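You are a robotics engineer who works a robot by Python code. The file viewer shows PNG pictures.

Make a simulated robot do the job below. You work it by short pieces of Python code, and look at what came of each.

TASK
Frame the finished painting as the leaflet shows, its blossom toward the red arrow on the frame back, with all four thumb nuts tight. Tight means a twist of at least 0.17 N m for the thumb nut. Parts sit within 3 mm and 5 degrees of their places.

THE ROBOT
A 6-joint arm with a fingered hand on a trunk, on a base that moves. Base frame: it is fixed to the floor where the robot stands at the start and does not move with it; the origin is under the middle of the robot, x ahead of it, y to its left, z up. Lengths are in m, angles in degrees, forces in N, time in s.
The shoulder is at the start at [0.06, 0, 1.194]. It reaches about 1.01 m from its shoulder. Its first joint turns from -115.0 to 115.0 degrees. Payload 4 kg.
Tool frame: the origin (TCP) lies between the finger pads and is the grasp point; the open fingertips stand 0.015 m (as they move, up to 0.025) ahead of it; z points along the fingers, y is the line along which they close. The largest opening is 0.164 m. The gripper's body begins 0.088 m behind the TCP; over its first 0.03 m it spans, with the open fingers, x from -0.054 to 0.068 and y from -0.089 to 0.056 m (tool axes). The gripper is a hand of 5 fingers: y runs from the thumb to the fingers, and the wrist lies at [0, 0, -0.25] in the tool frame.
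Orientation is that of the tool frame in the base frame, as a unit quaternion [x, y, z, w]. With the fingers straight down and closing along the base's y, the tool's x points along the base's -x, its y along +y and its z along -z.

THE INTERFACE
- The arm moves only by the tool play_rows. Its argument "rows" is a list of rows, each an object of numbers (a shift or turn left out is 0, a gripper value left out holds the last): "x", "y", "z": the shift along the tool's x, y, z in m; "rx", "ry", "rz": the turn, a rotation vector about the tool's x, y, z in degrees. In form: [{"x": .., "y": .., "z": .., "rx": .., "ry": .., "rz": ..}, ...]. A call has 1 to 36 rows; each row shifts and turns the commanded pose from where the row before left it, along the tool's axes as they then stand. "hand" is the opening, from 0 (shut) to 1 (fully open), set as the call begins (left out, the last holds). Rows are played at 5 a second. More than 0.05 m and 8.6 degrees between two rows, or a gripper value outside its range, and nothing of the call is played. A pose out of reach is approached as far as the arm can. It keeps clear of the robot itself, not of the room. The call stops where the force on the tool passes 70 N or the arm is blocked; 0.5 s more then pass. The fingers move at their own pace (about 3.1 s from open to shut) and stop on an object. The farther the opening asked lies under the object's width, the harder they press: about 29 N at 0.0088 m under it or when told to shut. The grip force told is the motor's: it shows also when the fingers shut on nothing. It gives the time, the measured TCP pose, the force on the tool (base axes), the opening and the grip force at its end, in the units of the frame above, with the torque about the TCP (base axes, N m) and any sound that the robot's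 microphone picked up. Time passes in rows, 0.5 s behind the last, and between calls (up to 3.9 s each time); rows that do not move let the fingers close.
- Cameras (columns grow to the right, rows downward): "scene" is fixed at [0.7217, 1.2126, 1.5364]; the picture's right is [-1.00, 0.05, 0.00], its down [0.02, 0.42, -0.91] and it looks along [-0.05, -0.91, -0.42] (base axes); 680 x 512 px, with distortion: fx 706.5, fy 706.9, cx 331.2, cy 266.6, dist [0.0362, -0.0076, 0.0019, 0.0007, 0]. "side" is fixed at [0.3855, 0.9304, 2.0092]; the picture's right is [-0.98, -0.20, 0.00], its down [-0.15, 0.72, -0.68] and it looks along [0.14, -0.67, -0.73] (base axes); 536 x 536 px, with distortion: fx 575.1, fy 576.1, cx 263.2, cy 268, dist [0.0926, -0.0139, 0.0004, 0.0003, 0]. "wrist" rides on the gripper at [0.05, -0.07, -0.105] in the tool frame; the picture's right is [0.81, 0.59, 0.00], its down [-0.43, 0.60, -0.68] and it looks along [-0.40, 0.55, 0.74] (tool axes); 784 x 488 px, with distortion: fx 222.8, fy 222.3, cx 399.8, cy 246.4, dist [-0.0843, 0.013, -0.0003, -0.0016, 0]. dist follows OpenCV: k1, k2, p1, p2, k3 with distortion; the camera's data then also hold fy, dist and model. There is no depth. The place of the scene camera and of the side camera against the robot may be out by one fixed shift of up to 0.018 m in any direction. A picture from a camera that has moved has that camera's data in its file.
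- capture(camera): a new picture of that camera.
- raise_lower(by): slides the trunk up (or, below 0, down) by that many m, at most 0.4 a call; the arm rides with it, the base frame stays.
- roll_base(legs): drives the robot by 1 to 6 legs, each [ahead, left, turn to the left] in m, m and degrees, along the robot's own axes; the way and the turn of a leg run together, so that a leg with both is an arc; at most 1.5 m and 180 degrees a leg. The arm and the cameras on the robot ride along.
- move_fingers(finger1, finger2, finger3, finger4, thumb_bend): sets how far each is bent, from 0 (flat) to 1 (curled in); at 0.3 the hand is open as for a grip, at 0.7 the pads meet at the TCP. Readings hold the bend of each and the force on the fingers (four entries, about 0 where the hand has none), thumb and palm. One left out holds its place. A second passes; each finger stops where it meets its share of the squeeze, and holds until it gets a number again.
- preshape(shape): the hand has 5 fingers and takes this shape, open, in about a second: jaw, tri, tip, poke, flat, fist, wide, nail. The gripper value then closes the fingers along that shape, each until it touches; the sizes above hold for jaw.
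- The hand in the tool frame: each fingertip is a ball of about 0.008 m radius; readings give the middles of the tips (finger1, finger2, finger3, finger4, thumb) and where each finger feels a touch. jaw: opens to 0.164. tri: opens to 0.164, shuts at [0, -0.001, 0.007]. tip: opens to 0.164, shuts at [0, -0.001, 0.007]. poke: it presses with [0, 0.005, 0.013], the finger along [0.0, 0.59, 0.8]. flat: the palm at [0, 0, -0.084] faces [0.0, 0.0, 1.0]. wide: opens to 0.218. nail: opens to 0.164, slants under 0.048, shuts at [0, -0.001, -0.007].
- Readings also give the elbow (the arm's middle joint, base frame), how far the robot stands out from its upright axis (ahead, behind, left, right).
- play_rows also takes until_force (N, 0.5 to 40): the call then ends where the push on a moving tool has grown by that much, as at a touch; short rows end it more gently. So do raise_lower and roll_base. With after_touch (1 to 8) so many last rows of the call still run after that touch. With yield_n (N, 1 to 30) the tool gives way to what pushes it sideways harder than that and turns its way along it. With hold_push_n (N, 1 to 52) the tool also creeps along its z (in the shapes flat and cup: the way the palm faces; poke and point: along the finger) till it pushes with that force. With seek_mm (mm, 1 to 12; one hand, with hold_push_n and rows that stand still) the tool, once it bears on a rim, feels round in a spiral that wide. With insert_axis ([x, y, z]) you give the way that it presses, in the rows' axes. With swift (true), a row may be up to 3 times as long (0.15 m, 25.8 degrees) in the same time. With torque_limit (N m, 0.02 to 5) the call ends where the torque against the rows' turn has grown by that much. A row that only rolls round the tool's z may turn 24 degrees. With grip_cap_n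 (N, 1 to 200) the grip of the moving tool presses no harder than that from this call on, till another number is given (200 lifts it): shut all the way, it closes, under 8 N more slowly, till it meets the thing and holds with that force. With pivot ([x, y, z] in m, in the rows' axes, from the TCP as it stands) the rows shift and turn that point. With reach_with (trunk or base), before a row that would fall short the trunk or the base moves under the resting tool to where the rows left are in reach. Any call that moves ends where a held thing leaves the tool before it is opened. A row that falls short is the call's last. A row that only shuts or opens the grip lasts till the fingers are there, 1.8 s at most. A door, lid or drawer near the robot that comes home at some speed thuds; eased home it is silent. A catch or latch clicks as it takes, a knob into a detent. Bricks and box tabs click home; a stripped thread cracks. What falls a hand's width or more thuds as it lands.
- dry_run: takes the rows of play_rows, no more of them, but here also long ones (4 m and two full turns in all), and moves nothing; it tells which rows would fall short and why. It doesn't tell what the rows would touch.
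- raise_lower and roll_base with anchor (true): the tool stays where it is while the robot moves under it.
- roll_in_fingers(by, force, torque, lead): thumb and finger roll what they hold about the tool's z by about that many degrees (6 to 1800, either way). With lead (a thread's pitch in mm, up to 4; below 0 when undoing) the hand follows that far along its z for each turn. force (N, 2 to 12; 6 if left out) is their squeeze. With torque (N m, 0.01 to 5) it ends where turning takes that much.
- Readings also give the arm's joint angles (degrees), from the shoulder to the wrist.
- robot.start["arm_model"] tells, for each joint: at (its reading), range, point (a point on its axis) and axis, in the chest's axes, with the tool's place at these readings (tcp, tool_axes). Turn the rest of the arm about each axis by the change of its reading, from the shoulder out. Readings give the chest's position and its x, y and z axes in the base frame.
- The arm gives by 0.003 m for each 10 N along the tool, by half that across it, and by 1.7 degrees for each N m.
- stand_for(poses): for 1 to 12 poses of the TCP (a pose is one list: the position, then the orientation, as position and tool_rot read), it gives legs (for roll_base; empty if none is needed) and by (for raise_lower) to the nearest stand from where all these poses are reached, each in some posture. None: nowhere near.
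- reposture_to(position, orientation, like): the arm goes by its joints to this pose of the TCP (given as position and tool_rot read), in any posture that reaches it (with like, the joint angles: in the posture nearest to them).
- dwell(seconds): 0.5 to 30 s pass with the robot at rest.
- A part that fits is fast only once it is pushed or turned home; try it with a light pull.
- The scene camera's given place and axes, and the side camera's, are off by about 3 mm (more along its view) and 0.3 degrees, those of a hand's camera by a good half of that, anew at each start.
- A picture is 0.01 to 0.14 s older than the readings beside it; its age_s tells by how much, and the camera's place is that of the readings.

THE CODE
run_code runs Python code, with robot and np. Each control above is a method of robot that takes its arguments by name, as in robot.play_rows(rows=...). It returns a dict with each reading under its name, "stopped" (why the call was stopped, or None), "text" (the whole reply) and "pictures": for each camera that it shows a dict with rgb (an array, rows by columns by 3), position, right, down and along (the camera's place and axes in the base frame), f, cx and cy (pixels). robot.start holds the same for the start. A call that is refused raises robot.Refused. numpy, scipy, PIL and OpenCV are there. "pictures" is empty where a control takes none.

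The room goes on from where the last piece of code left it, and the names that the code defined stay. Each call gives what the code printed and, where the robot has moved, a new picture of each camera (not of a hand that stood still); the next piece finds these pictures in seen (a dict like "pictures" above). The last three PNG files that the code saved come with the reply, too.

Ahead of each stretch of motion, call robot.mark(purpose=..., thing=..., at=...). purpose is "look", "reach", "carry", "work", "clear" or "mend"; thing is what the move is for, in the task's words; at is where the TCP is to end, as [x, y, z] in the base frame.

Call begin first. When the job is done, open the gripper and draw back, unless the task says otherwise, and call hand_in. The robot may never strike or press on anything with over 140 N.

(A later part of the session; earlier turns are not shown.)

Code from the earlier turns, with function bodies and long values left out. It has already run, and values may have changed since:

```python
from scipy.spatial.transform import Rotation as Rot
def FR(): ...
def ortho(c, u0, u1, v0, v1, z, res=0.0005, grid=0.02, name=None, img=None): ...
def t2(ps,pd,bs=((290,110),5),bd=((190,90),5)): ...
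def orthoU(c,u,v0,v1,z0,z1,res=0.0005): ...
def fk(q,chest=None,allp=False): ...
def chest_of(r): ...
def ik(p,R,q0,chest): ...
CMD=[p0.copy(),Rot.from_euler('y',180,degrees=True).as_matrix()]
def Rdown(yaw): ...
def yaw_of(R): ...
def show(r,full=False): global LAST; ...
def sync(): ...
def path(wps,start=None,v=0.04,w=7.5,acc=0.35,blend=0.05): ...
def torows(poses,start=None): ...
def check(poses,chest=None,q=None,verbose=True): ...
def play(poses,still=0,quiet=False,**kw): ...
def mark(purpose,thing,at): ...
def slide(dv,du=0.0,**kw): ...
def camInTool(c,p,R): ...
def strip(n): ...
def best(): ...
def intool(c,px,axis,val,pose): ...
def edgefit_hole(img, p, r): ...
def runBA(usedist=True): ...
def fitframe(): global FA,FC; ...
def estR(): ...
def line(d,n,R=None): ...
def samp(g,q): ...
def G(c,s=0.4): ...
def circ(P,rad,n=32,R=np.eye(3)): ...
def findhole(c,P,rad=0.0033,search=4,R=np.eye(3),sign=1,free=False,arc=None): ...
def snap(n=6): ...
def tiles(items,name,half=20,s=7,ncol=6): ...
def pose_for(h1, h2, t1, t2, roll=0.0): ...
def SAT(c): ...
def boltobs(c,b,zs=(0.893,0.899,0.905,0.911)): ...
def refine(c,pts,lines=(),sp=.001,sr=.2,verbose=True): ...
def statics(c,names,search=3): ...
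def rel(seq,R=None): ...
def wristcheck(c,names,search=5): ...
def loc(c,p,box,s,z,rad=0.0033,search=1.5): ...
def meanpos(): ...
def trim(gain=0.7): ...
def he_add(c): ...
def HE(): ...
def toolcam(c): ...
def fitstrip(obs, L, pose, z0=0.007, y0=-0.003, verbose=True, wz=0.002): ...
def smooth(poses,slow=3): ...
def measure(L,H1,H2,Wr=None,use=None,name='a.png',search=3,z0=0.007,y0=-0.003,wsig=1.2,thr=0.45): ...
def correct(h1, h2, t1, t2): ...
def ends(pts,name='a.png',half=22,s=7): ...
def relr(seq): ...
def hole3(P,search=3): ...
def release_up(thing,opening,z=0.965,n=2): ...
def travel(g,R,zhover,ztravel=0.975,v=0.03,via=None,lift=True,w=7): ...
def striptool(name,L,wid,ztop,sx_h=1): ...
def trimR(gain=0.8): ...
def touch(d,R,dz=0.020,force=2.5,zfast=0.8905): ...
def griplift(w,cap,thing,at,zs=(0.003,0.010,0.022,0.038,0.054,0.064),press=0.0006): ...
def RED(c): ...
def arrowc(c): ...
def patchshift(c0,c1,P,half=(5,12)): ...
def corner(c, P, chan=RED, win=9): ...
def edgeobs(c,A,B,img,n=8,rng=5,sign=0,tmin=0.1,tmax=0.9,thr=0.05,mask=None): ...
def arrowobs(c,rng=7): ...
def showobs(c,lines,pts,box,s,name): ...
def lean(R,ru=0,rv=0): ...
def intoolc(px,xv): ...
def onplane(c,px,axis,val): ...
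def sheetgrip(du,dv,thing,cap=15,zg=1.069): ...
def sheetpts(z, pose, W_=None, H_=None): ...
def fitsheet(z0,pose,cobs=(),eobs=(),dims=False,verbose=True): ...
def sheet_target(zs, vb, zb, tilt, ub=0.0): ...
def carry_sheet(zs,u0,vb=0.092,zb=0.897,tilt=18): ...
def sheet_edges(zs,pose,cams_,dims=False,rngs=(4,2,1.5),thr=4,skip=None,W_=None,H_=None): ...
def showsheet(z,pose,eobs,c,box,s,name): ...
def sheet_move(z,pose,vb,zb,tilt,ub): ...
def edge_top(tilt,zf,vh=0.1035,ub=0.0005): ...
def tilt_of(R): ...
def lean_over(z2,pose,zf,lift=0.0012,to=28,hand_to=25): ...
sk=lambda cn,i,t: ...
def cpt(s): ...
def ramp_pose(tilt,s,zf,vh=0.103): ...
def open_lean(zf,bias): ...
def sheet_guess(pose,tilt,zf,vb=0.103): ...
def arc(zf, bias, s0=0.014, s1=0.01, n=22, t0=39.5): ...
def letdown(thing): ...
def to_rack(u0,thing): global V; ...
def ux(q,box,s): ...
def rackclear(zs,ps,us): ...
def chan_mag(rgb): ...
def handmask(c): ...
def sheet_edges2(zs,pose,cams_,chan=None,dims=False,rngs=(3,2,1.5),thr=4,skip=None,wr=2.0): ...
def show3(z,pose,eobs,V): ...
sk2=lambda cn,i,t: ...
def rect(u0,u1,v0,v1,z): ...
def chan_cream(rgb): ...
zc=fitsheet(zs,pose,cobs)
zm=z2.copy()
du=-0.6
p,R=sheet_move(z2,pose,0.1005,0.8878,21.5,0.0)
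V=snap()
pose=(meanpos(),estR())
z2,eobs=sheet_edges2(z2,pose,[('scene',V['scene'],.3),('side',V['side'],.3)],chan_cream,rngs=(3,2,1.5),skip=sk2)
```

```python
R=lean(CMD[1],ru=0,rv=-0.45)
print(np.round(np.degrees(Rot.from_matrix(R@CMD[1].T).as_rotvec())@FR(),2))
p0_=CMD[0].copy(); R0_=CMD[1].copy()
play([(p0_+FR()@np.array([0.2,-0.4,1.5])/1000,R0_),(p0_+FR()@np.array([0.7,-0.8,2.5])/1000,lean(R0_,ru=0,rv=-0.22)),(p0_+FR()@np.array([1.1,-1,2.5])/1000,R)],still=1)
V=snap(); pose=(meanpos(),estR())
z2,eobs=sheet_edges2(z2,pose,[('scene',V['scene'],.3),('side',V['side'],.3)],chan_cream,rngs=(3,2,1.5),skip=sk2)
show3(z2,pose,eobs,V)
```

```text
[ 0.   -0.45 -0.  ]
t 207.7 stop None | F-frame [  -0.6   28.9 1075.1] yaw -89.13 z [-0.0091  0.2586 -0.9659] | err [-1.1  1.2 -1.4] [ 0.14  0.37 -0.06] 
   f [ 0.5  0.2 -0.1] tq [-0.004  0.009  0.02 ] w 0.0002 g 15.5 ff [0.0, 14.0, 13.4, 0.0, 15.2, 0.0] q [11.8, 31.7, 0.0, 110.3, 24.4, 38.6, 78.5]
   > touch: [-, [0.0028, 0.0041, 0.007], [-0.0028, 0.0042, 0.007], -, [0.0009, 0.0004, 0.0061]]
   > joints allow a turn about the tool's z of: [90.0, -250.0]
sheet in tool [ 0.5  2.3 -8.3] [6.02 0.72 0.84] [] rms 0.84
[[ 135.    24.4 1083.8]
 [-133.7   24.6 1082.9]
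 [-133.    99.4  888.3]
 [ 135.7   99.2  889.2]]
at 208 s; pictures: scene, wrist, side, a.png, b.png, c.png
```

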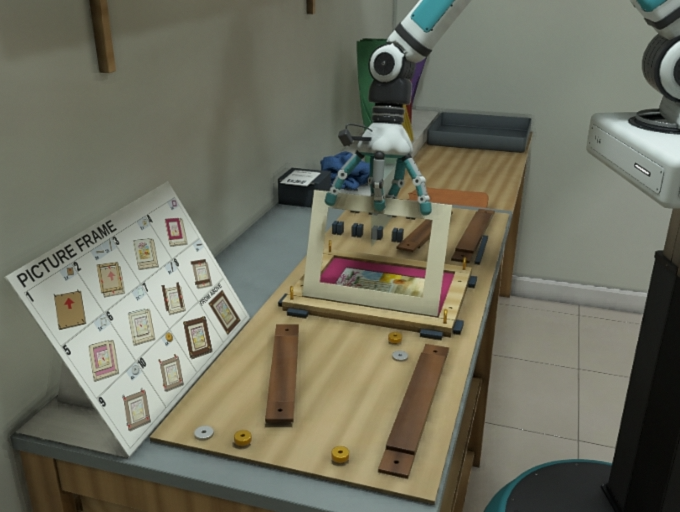

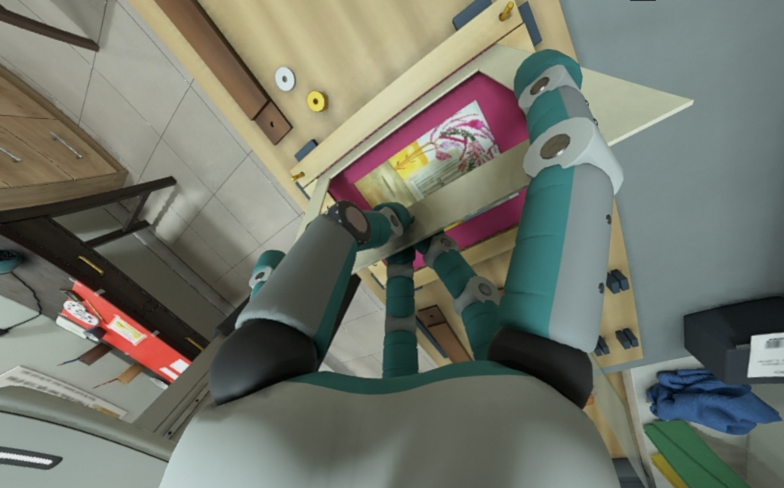

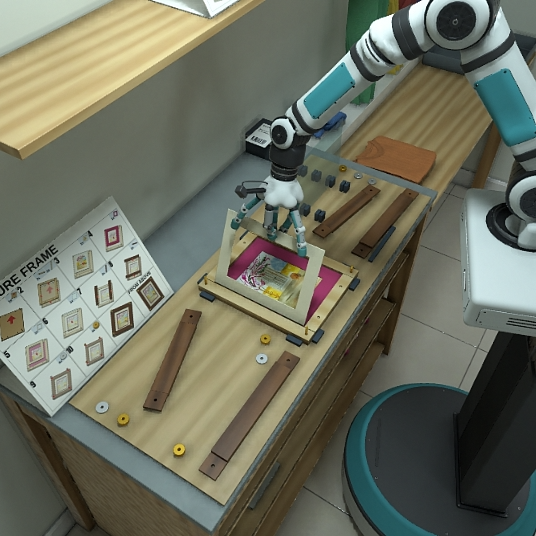

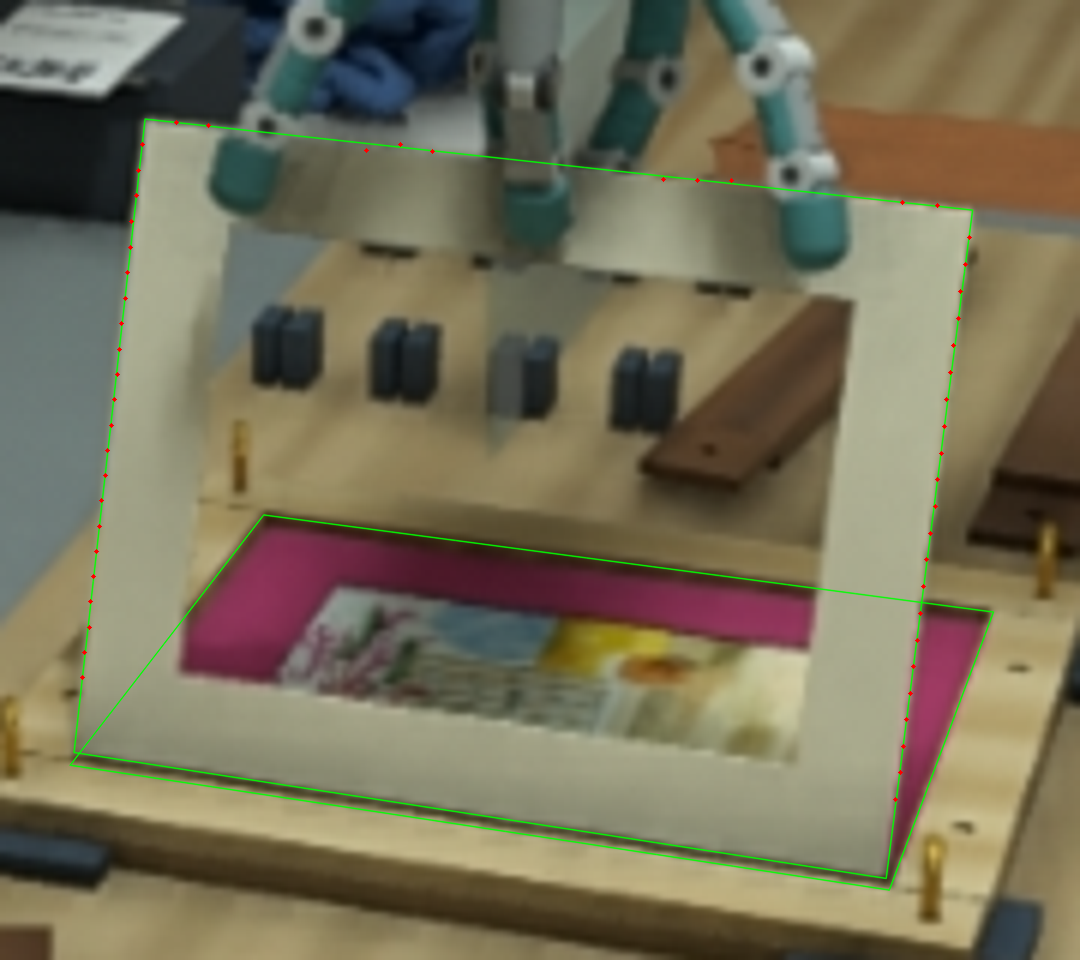

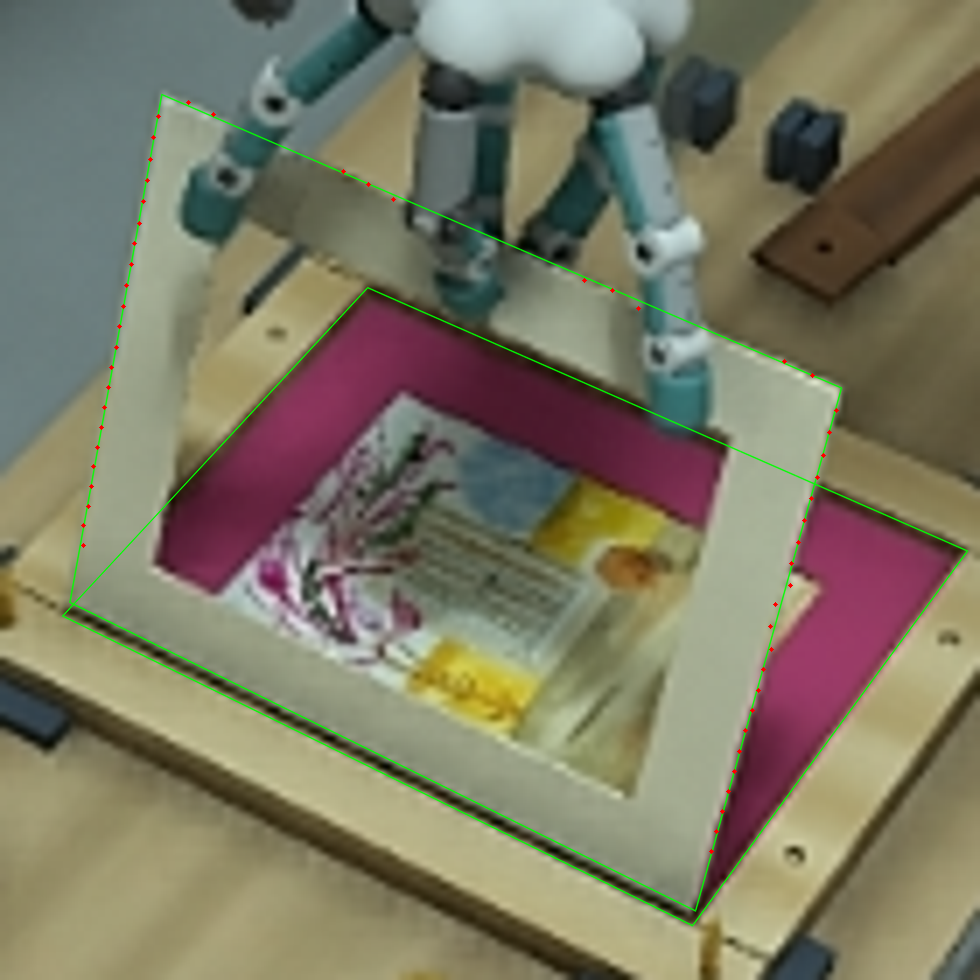

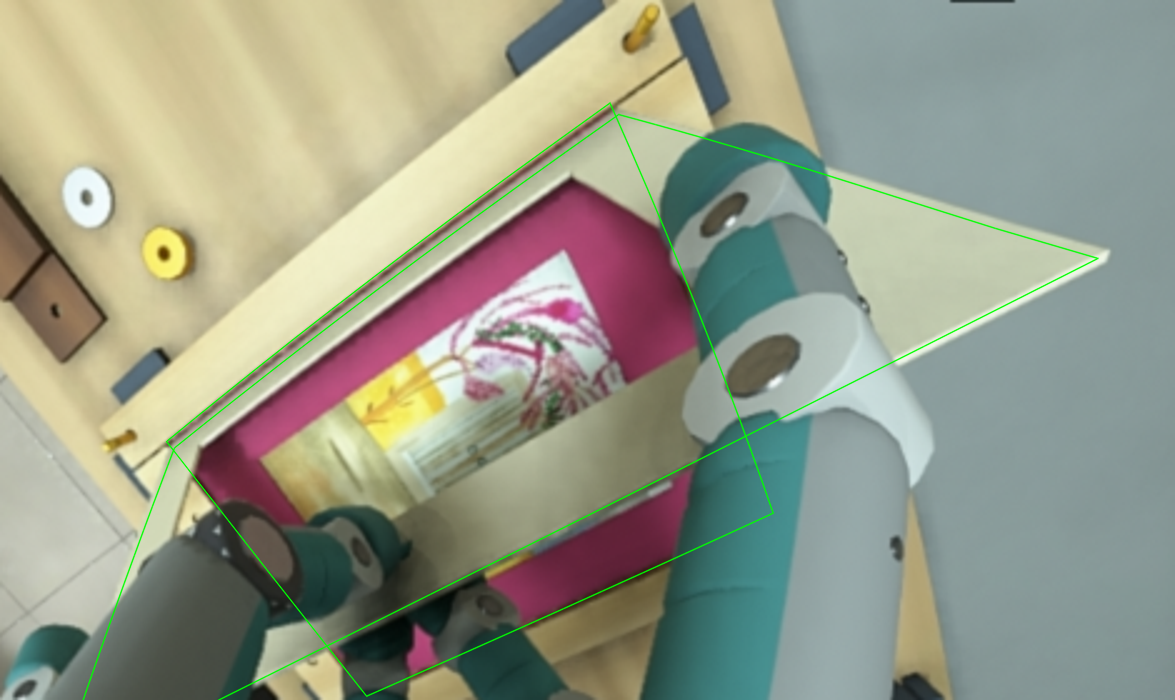

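```python
mark('carry','cream mat',CMD[0]+[0,0,-0.006])
r=play(rel([(-0.3,0,-1.5),(-0.5,0,-3),(-0.5,0,-4.5),(-0.5,0,-5.5)]),until_force=3)
V=snap(); pose=(meanpos(),estR())
z2,eobs=sheet_edges2(z2,pose,[('scene',V['scene'],.3),('side',V['side'],.3)],chan_cream,rngs=(3,2,1.5),skip=sk2)
show3(z2,pose,eobs,V)
```

```text
t 208.9 stop None | F-frame [   0.4   28.4 1070.8] yaw -89.13 z [-0.0091  0.2586 -0.9659] | err [ 0.3  0.6 -0.2] [ 0.14  0.37 -0.06] 
   f [0.1 0.1 0.7] tq [-0.02   0.025 -0.01 ] w 0.0002 g 14.4 ff [0.0, 14.3, 13.5, 0.0, 15.1, 0.0] q [11.9, 32.3, 0.0, 110.5, 24.7, 38.0, 78.0]
   > touch: [-, [0.0031, 0.0037, 0.0082], [-0.0038, 0.0038, 0.0076], -, [0.0002, 0.0006, 0.0061]]
   > joints allow a turn about the tool's z of: [90.0, -250.0]
sheet in tool [ 0.3  1.9 -8.3] [6.39 0.53 0.05] [] rms 0.61
[[ 134.5   25.8 1078.6]
 [-134.1   22.2 1077.7]
 [-134.5   98.2  883.6]
 [ 134.2  101.8  884.5]]
at 209 s; pictures: scene, wrist, side, a.png, b.png, c.png
```

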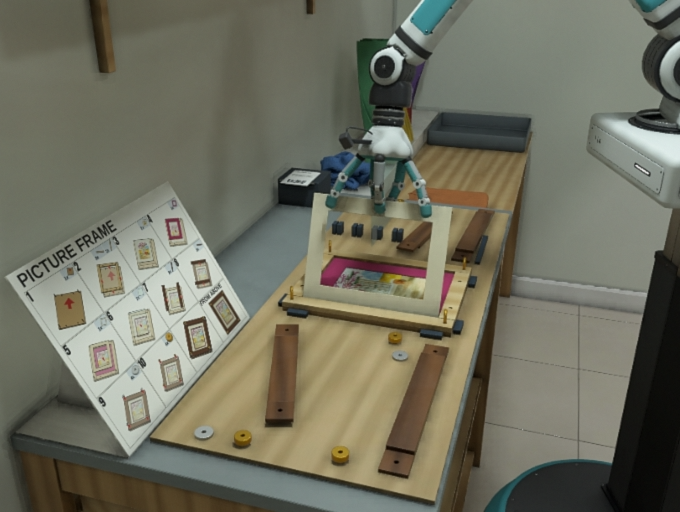

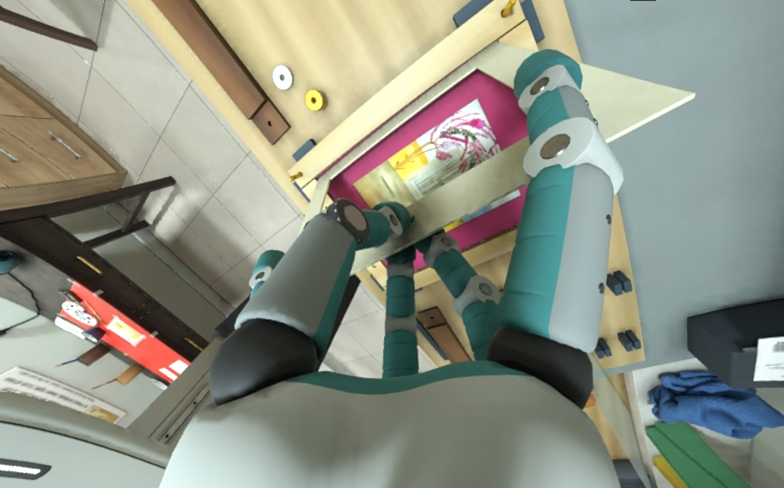

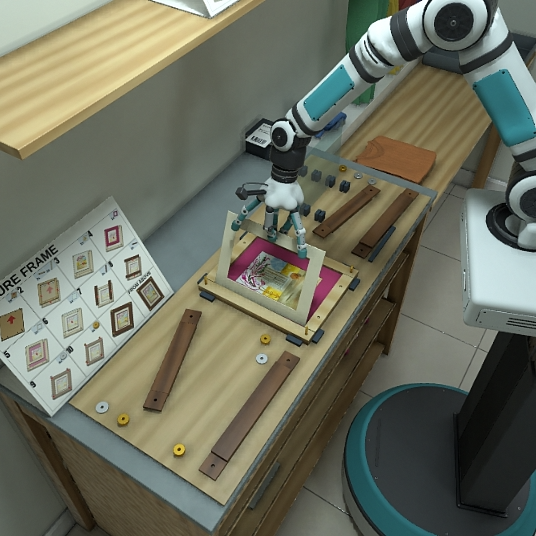

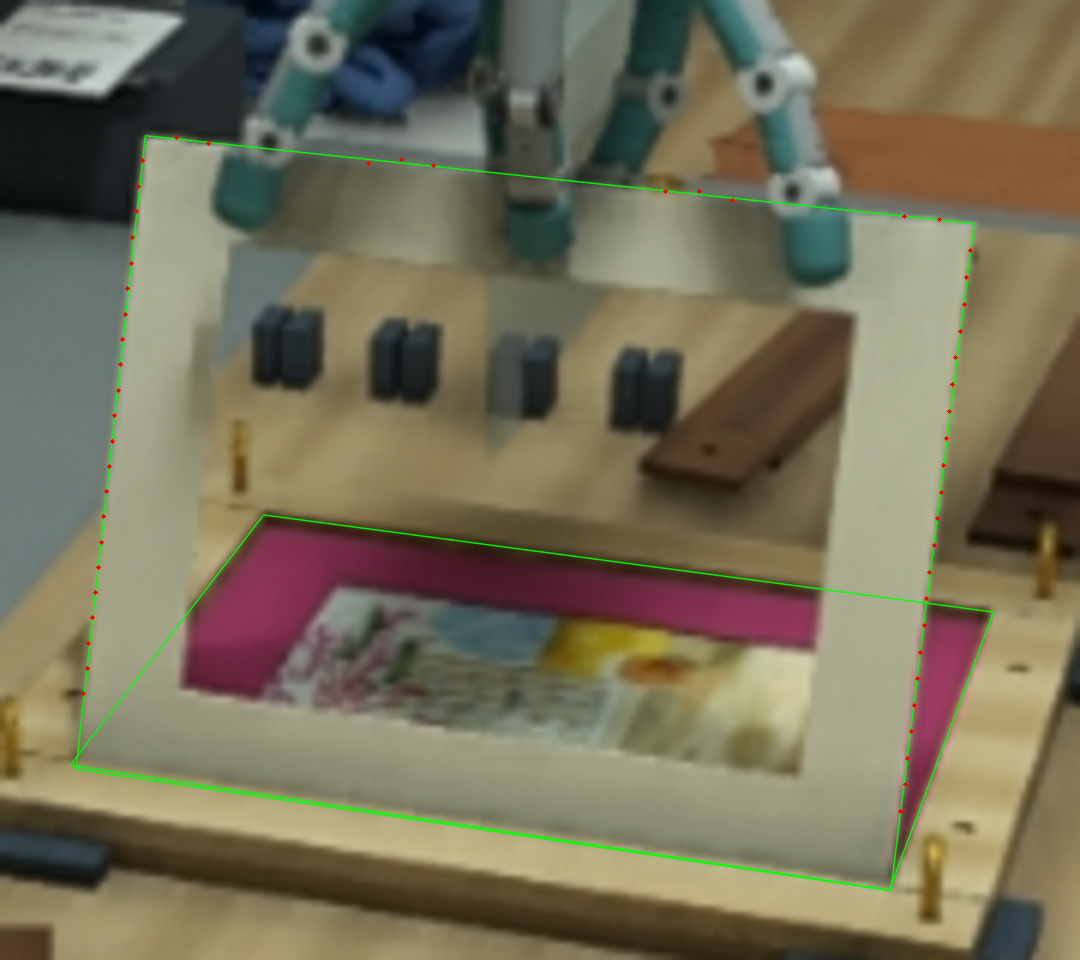

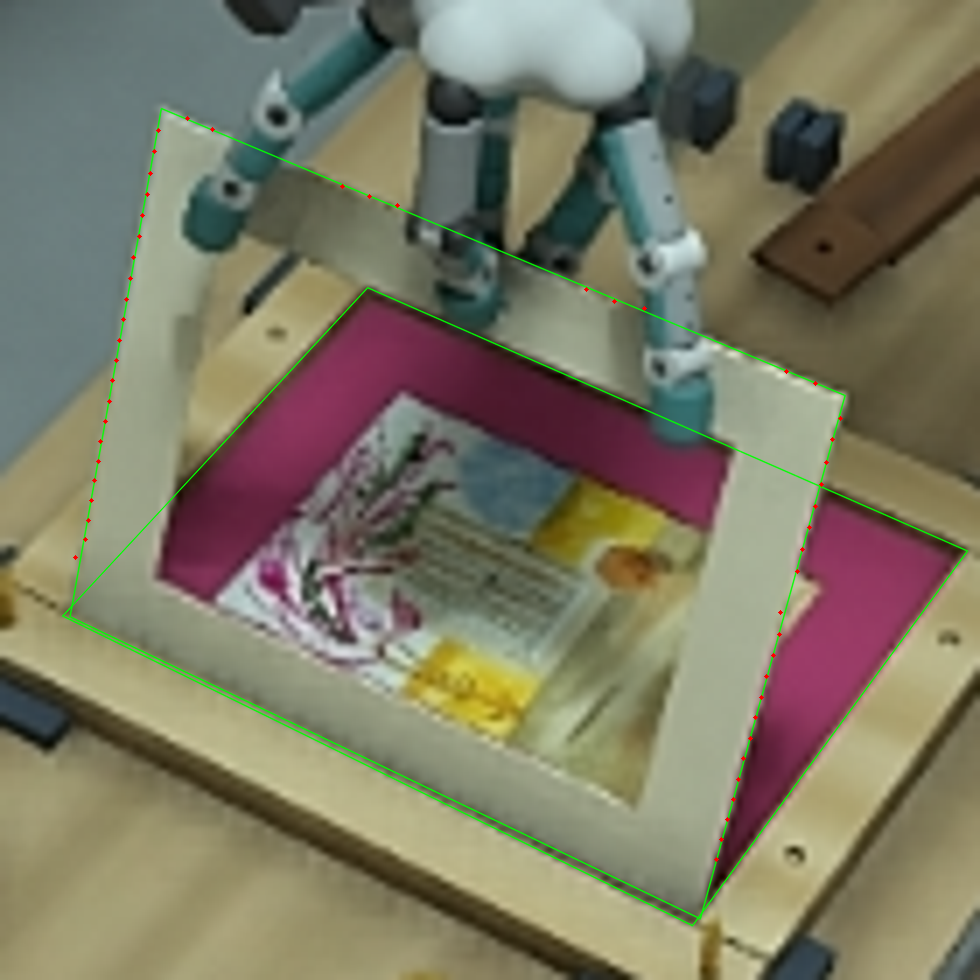

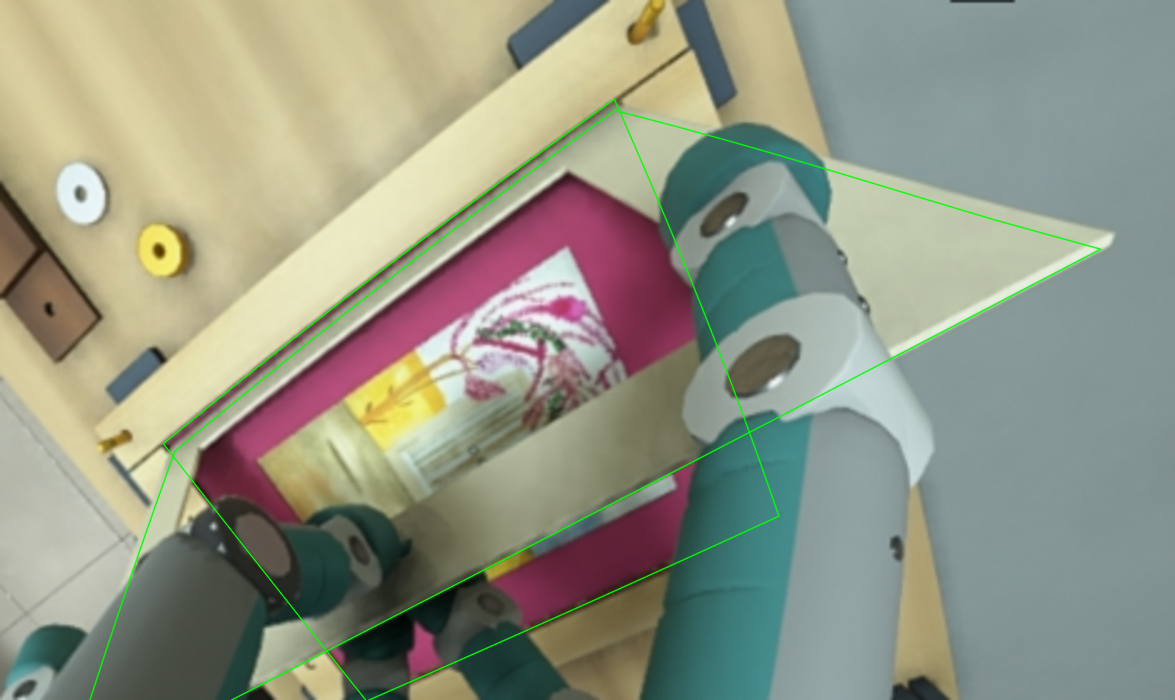

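```python
zf=0.8828
mark('work','cream mat',ramp_pose(84,0.010,zf)[0])
ps=lean_over(z2,pose,zf)
ps=[(p+FR()@np.array([0.0005*min(1,k/4),0,0]),R) for k,(p,R) in enumerate(ps)]
play(ps)
V=snap(); pose=(meanpos(),estR())
zg=sheet_guess(pose,28,zf)
z2,eobs=sheet_edges2(zg,pose,[('scene',V['scene'],.3),('side',V['side'],.3)],chan_cream,skip=sk2,rngs=(3,2,1.5))
show3(z2,pose,eobs,V)
```

```text
tilt 22.52903171144634 hand 14.849543859707675 top above its resting height by 0.0037210867648203028
t 211.2 stop None | F-frame [  -0.7   10.  1061.2] yaw -89.23 z [-0.0108  0.4213 -0.9069] | err [-1.3 -1.1  0.6] [-0.09  0.52 -0.08] 
   f [-0.2 -2.6  5.1] tq [-0.016  0.015  0.01 ] w 0.0002 g 14.9 ff [0.0, 14.8, 14.9, 0.1, 15.7, 0.0] q [18.6, 34.8, 0.0, 110.8, 39.7, 41.2, 59.2]
   > touch: [-, [0.0046, 0.0037, 0.0069], [-0.002, 0.0045, 0.0073], -, [-0.0001, 0.0001, 0.0064]]
   > joints allow a turn about the tool's z of: [110.0, -230.0]
sheet in tool [ 1.   0.9 -9.3] [ 2.    0.08 -0.25] [] rms 0.59
[[ 135.9    7.5 1069.5]
 [-132.7    2.5 1069.5]
 [-134.5   96.8  883.6]
 [ 134.1  101.9  883.6]]
at 211 s; pictures: scene, wrist, side, a.png, b.png, c.png
```

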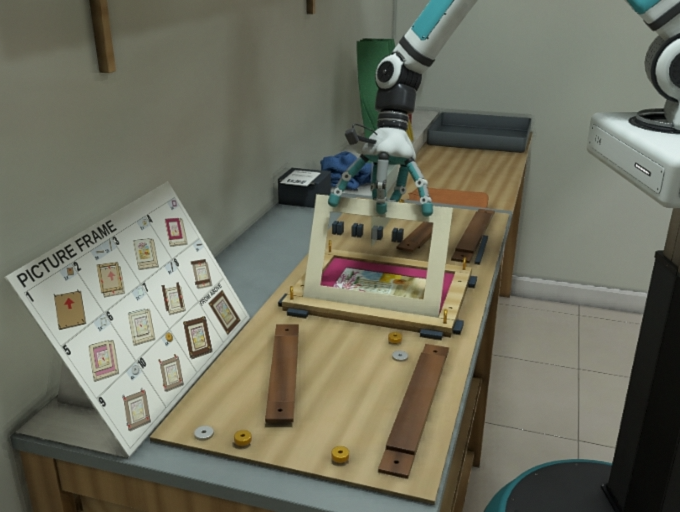

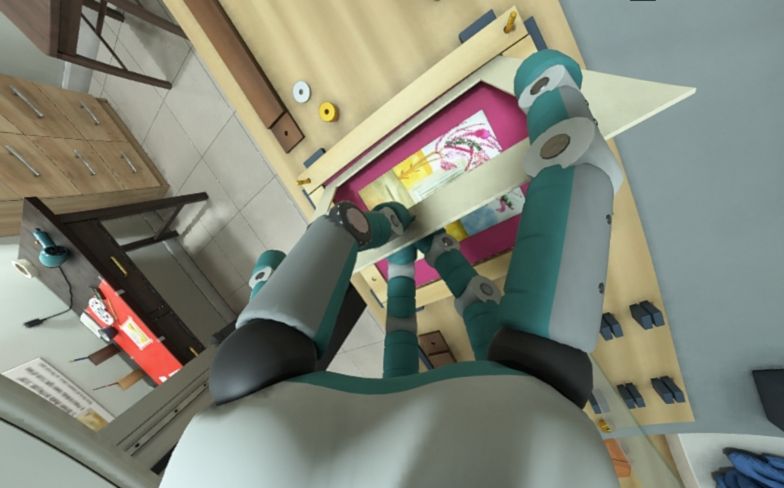

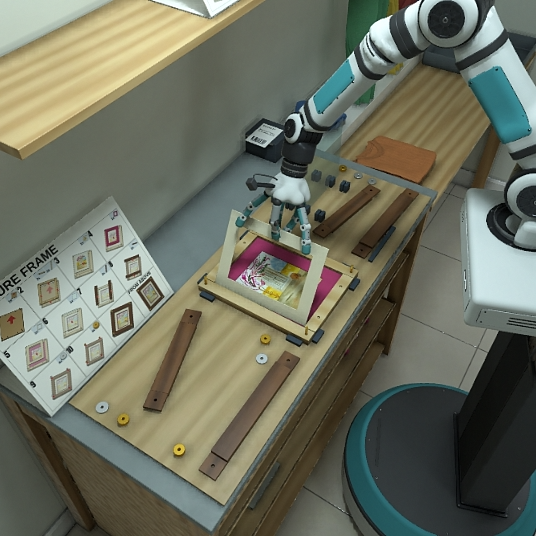

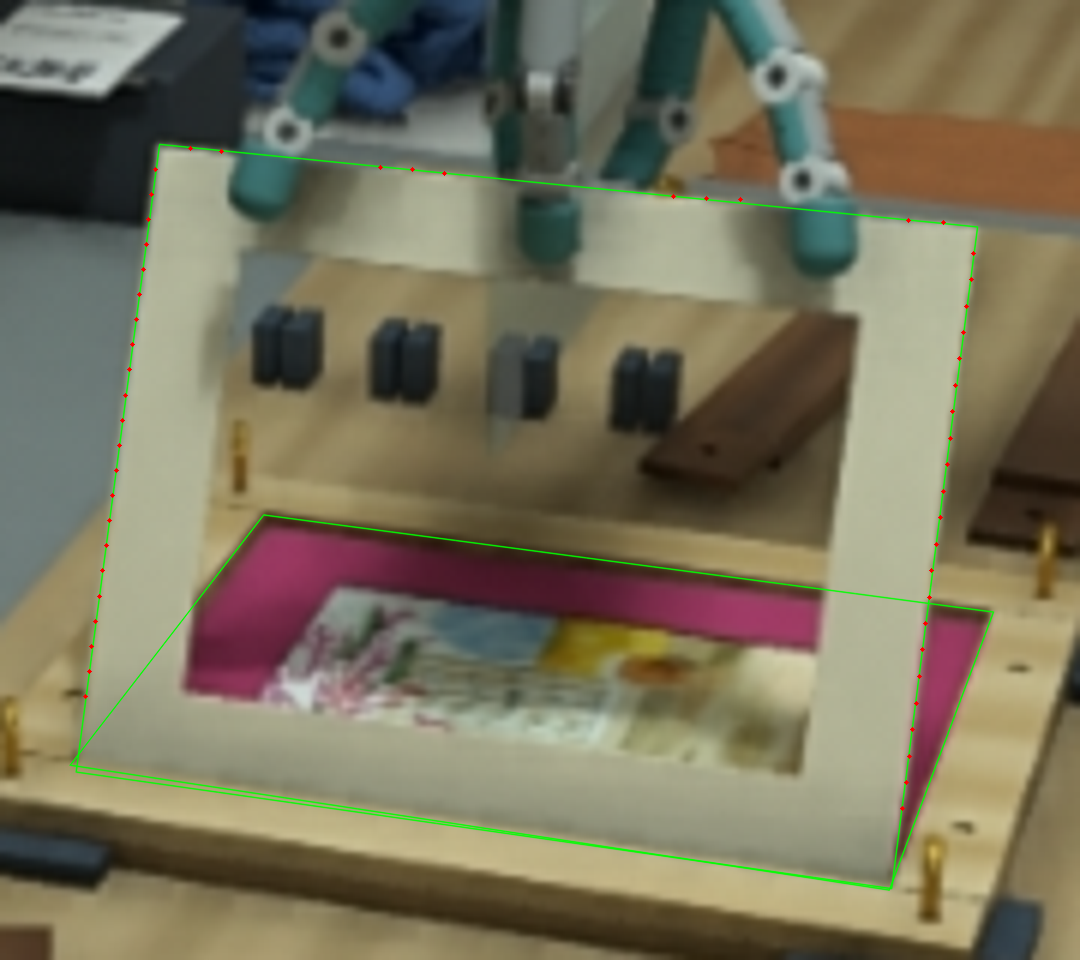

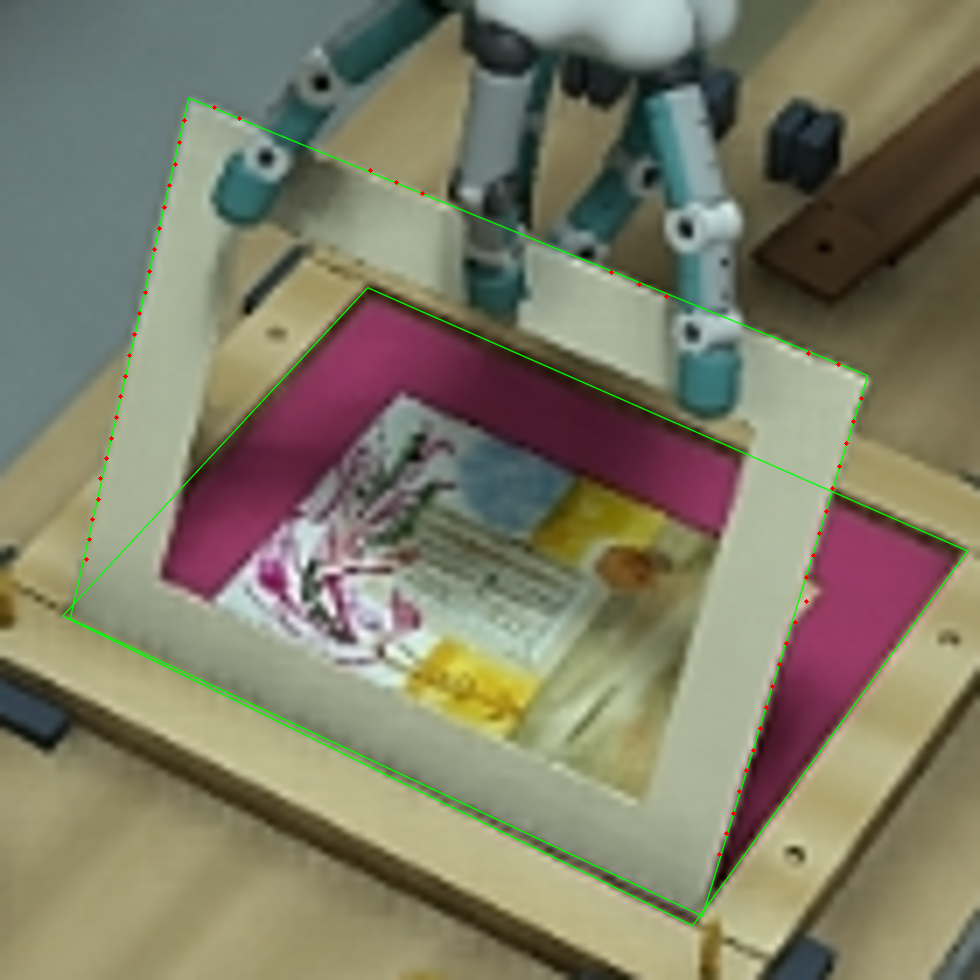

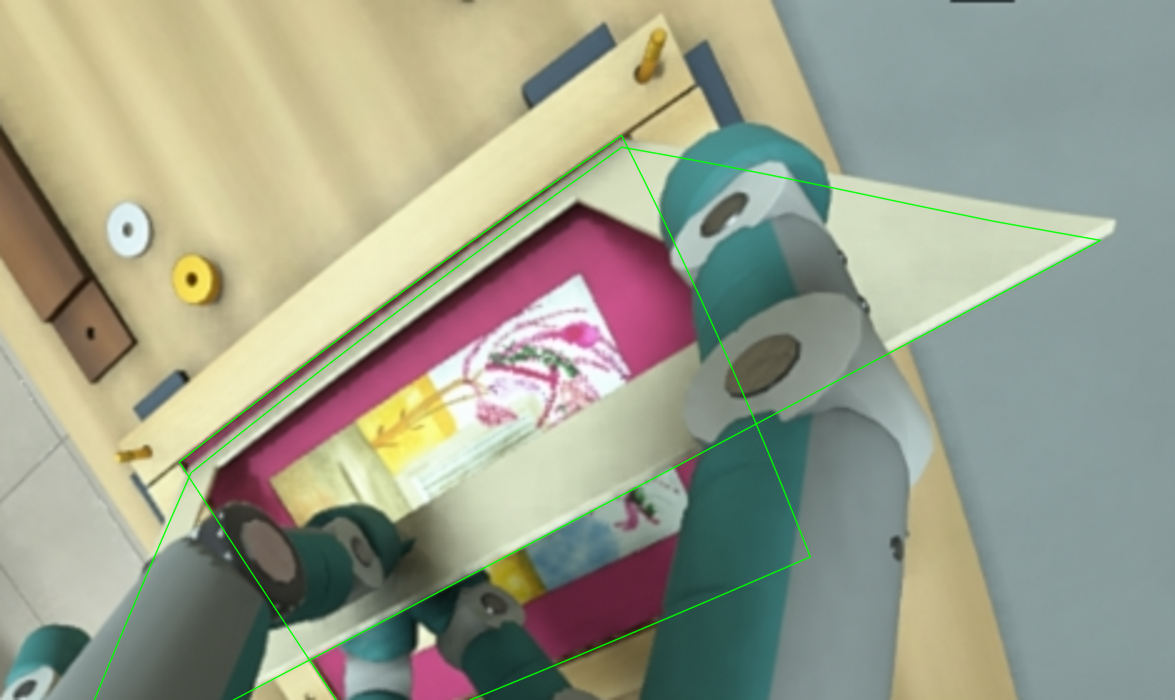

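```python
p0_=CMD[0].copy(); R0_=CMD[1].copy()
def yawed(R,a): return Rot.from_rotvec([0,0,np.radians(a)]).as_matrix()@R
r=play([(p0_+FR()@np.array([0,0.5,1.5])/1000,yawed(R0_,-0.3)),(p0_+FR()@np.array([0,1.2,2.6])/1000,yawed(R0_,-0.7)),(p0_+FR()@np.array([0,2.0,3.0])/1000,yawed(R0_,-1.1))],still=1)
V=snap(); pose=(meanpos(),estR())
z2,eobs=sheet_edges2(z2,pose,[('scene',V['scene'],.3),('side',V['side'],.3)],chan_cream,skip=sk2,rngs=(3,2,1.5))
show3(z2,pose,eobs,V)
```

```text
t 212.1 stop None | F-frame [  -0.8   14.  1063.3] yaw -89.70 z [-0.0068  0.42   -0.9075] | err [-1.4  0.9 -0.3] [-0.16  0.49  0.53] 
   f [-0.8 -1.   1.6] tq [-0.026  0.012 -0.02 ] w 0.0002 g 14.1 ff [0.0, 14.5, 14.1, 0.0, 14.7, 0.1] q [18.2, 34.4, 0.0, 111.2, 39.8, 40.9, 60.0]
   > touch: [-, [0.0035, 0.0042, 0.0062], [-0.0019, 0.0049, 0.007], -, [0.0001, -0.0009, 0.0059]]
   > joints allow a turn about the tool's z of: [110.0, -230.0]
sheet in tool [ 1.4  1.4 -8.9] [ 1.14 -0.06 -0.64] [] rms 0.51
[[ 135.6   10.7 1071.1]
 [-133.1    6.  1071.2]
 [-134.7   97.2  883.7]
 [ 133.9  101.9  883.6]]
at 212 s; pictures: scene, wrist, side, a.png, b.png, c.png
```

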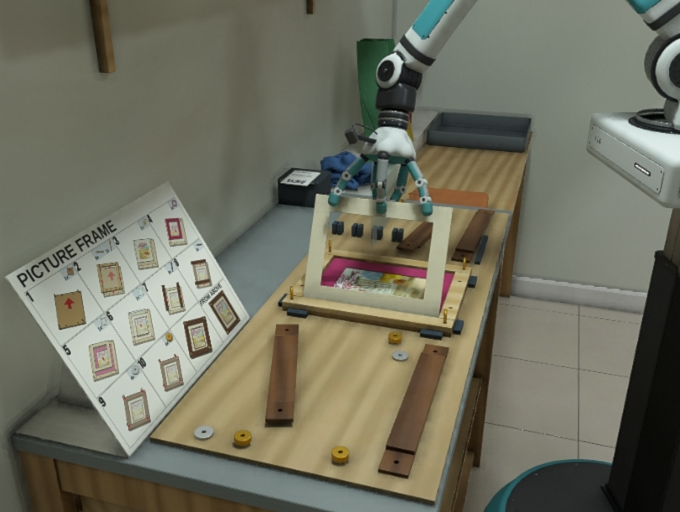

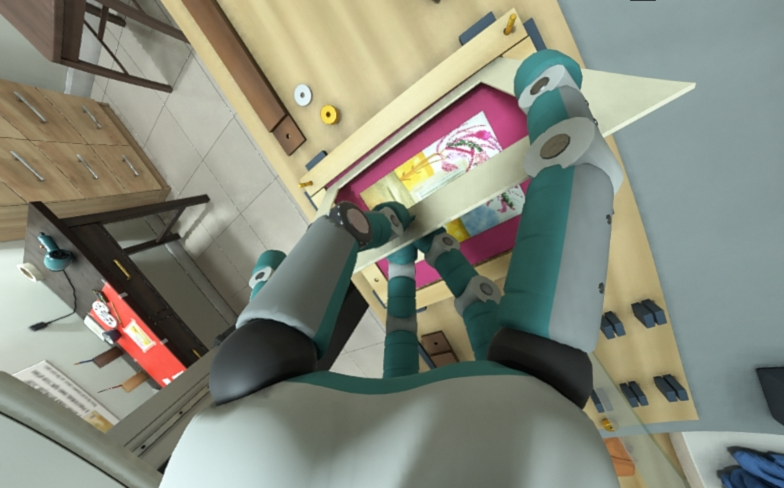

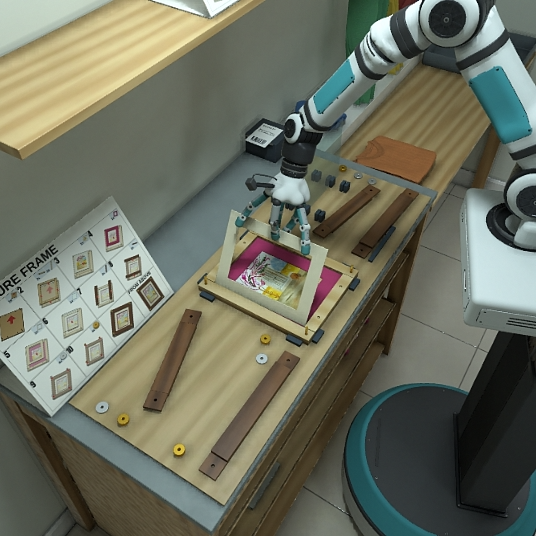

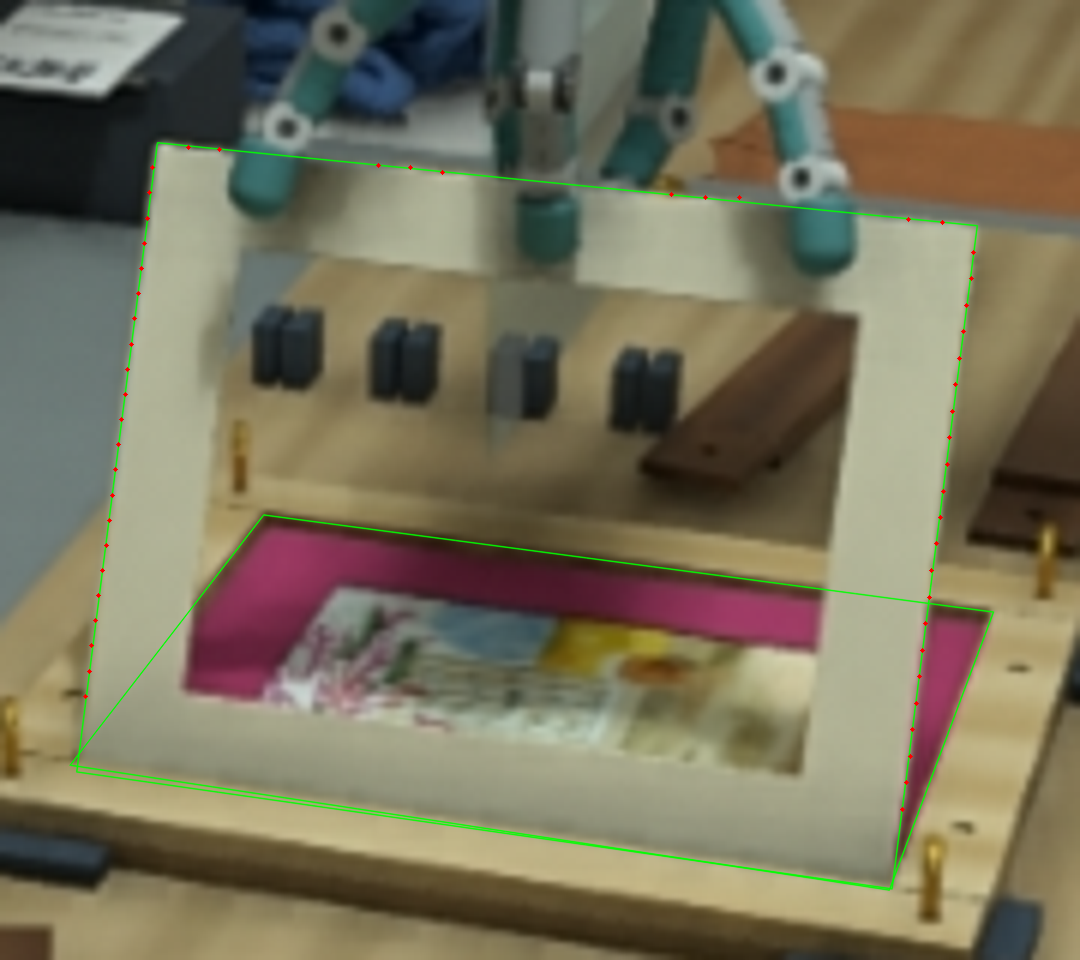

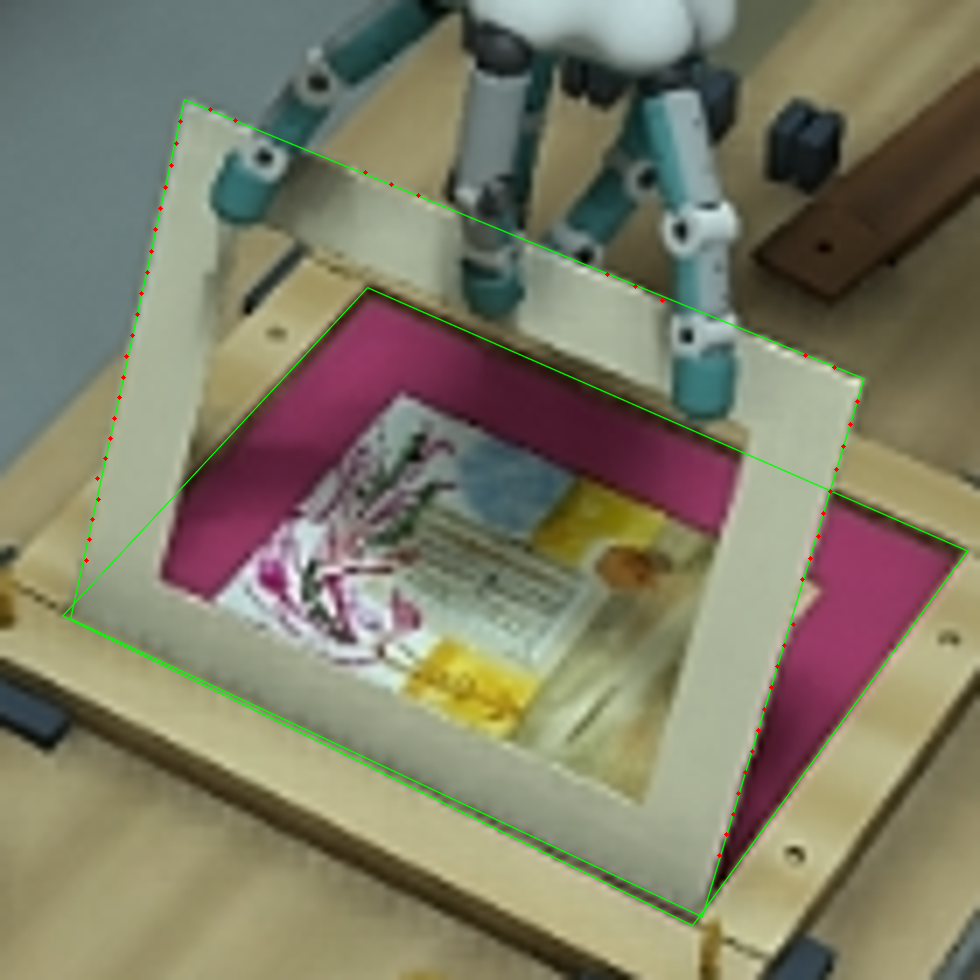

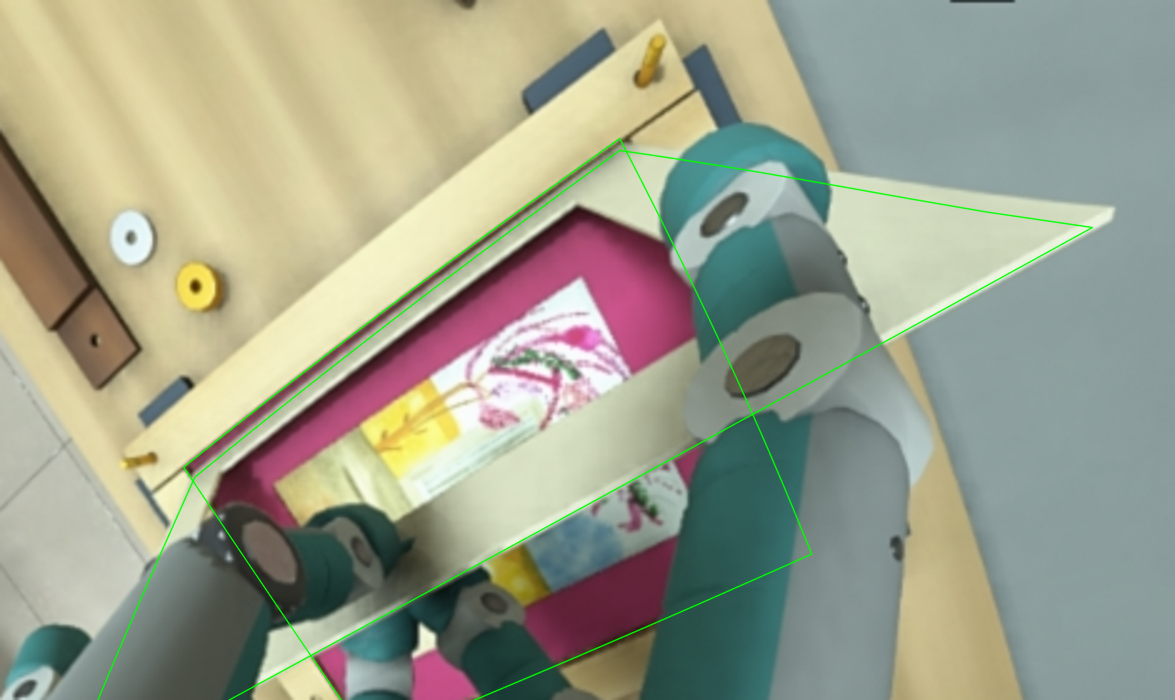

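```python
p0_=CMD[0].copy(); R0_=CMD[1].copy()
r=play([(p0_+FR()@np.array([0,-0.3,1.0])/1000,yawed(R0_,-0.35)),(p0_+FR()@np.array([0,-0.6,1.9])/1000,yawed(R0_,-0.7))],still=1)
V=snap(); pose=(meanpos(),estR())
z2,eobs=sheet_edges2(z2,pose,[('scene',V['scene'],.3),('side',V['side'],.3)],chan_cream,skip=sk2,rngs=(3,2,1.5))
show3(z2,pose,eobs,V)
```

```text
t 213.0 stop None | F-frame [   0.2   12.5 1065.1] yaw -90.61 z [ 0.0028  0.4191 -0.908 ] | err [-0.4  0.1 -0.4] [-0.22  0.34  0.25] 
   f [-0.1  0.7  0.1] tq [-0.016  0.015 -0.02 ] w 0.0002 g 15.2 ff [0.0, 14.2, 13.6, 0.0, 14.4, 0.0] q [18.2, 33.9, 0.0, 111.7, 40.3, 40.5, 60.3]
   > touch: [-, [0.004, 0.004, 0.0068], [-0.0016, 0.0053, 0.0069], -, [-0.0004, -0.0002, 0.0052]]
   > joints allow a turn about the tool's z of: [110.0, -230.0]
sheet in tool [ 1.4  0.7 -7.8] [ 0.55 -0.47 -1.93] [] rms 0.66
[[ 136.    12.1 1073.1]
 [-132.6    5.5 1071.7]
 [-133.8   94.7  883.2]
 [ 134.9  101.4  884.7]]
at 213 s; pictures: scene, wrist, side, a.png, b.png, c.png
```

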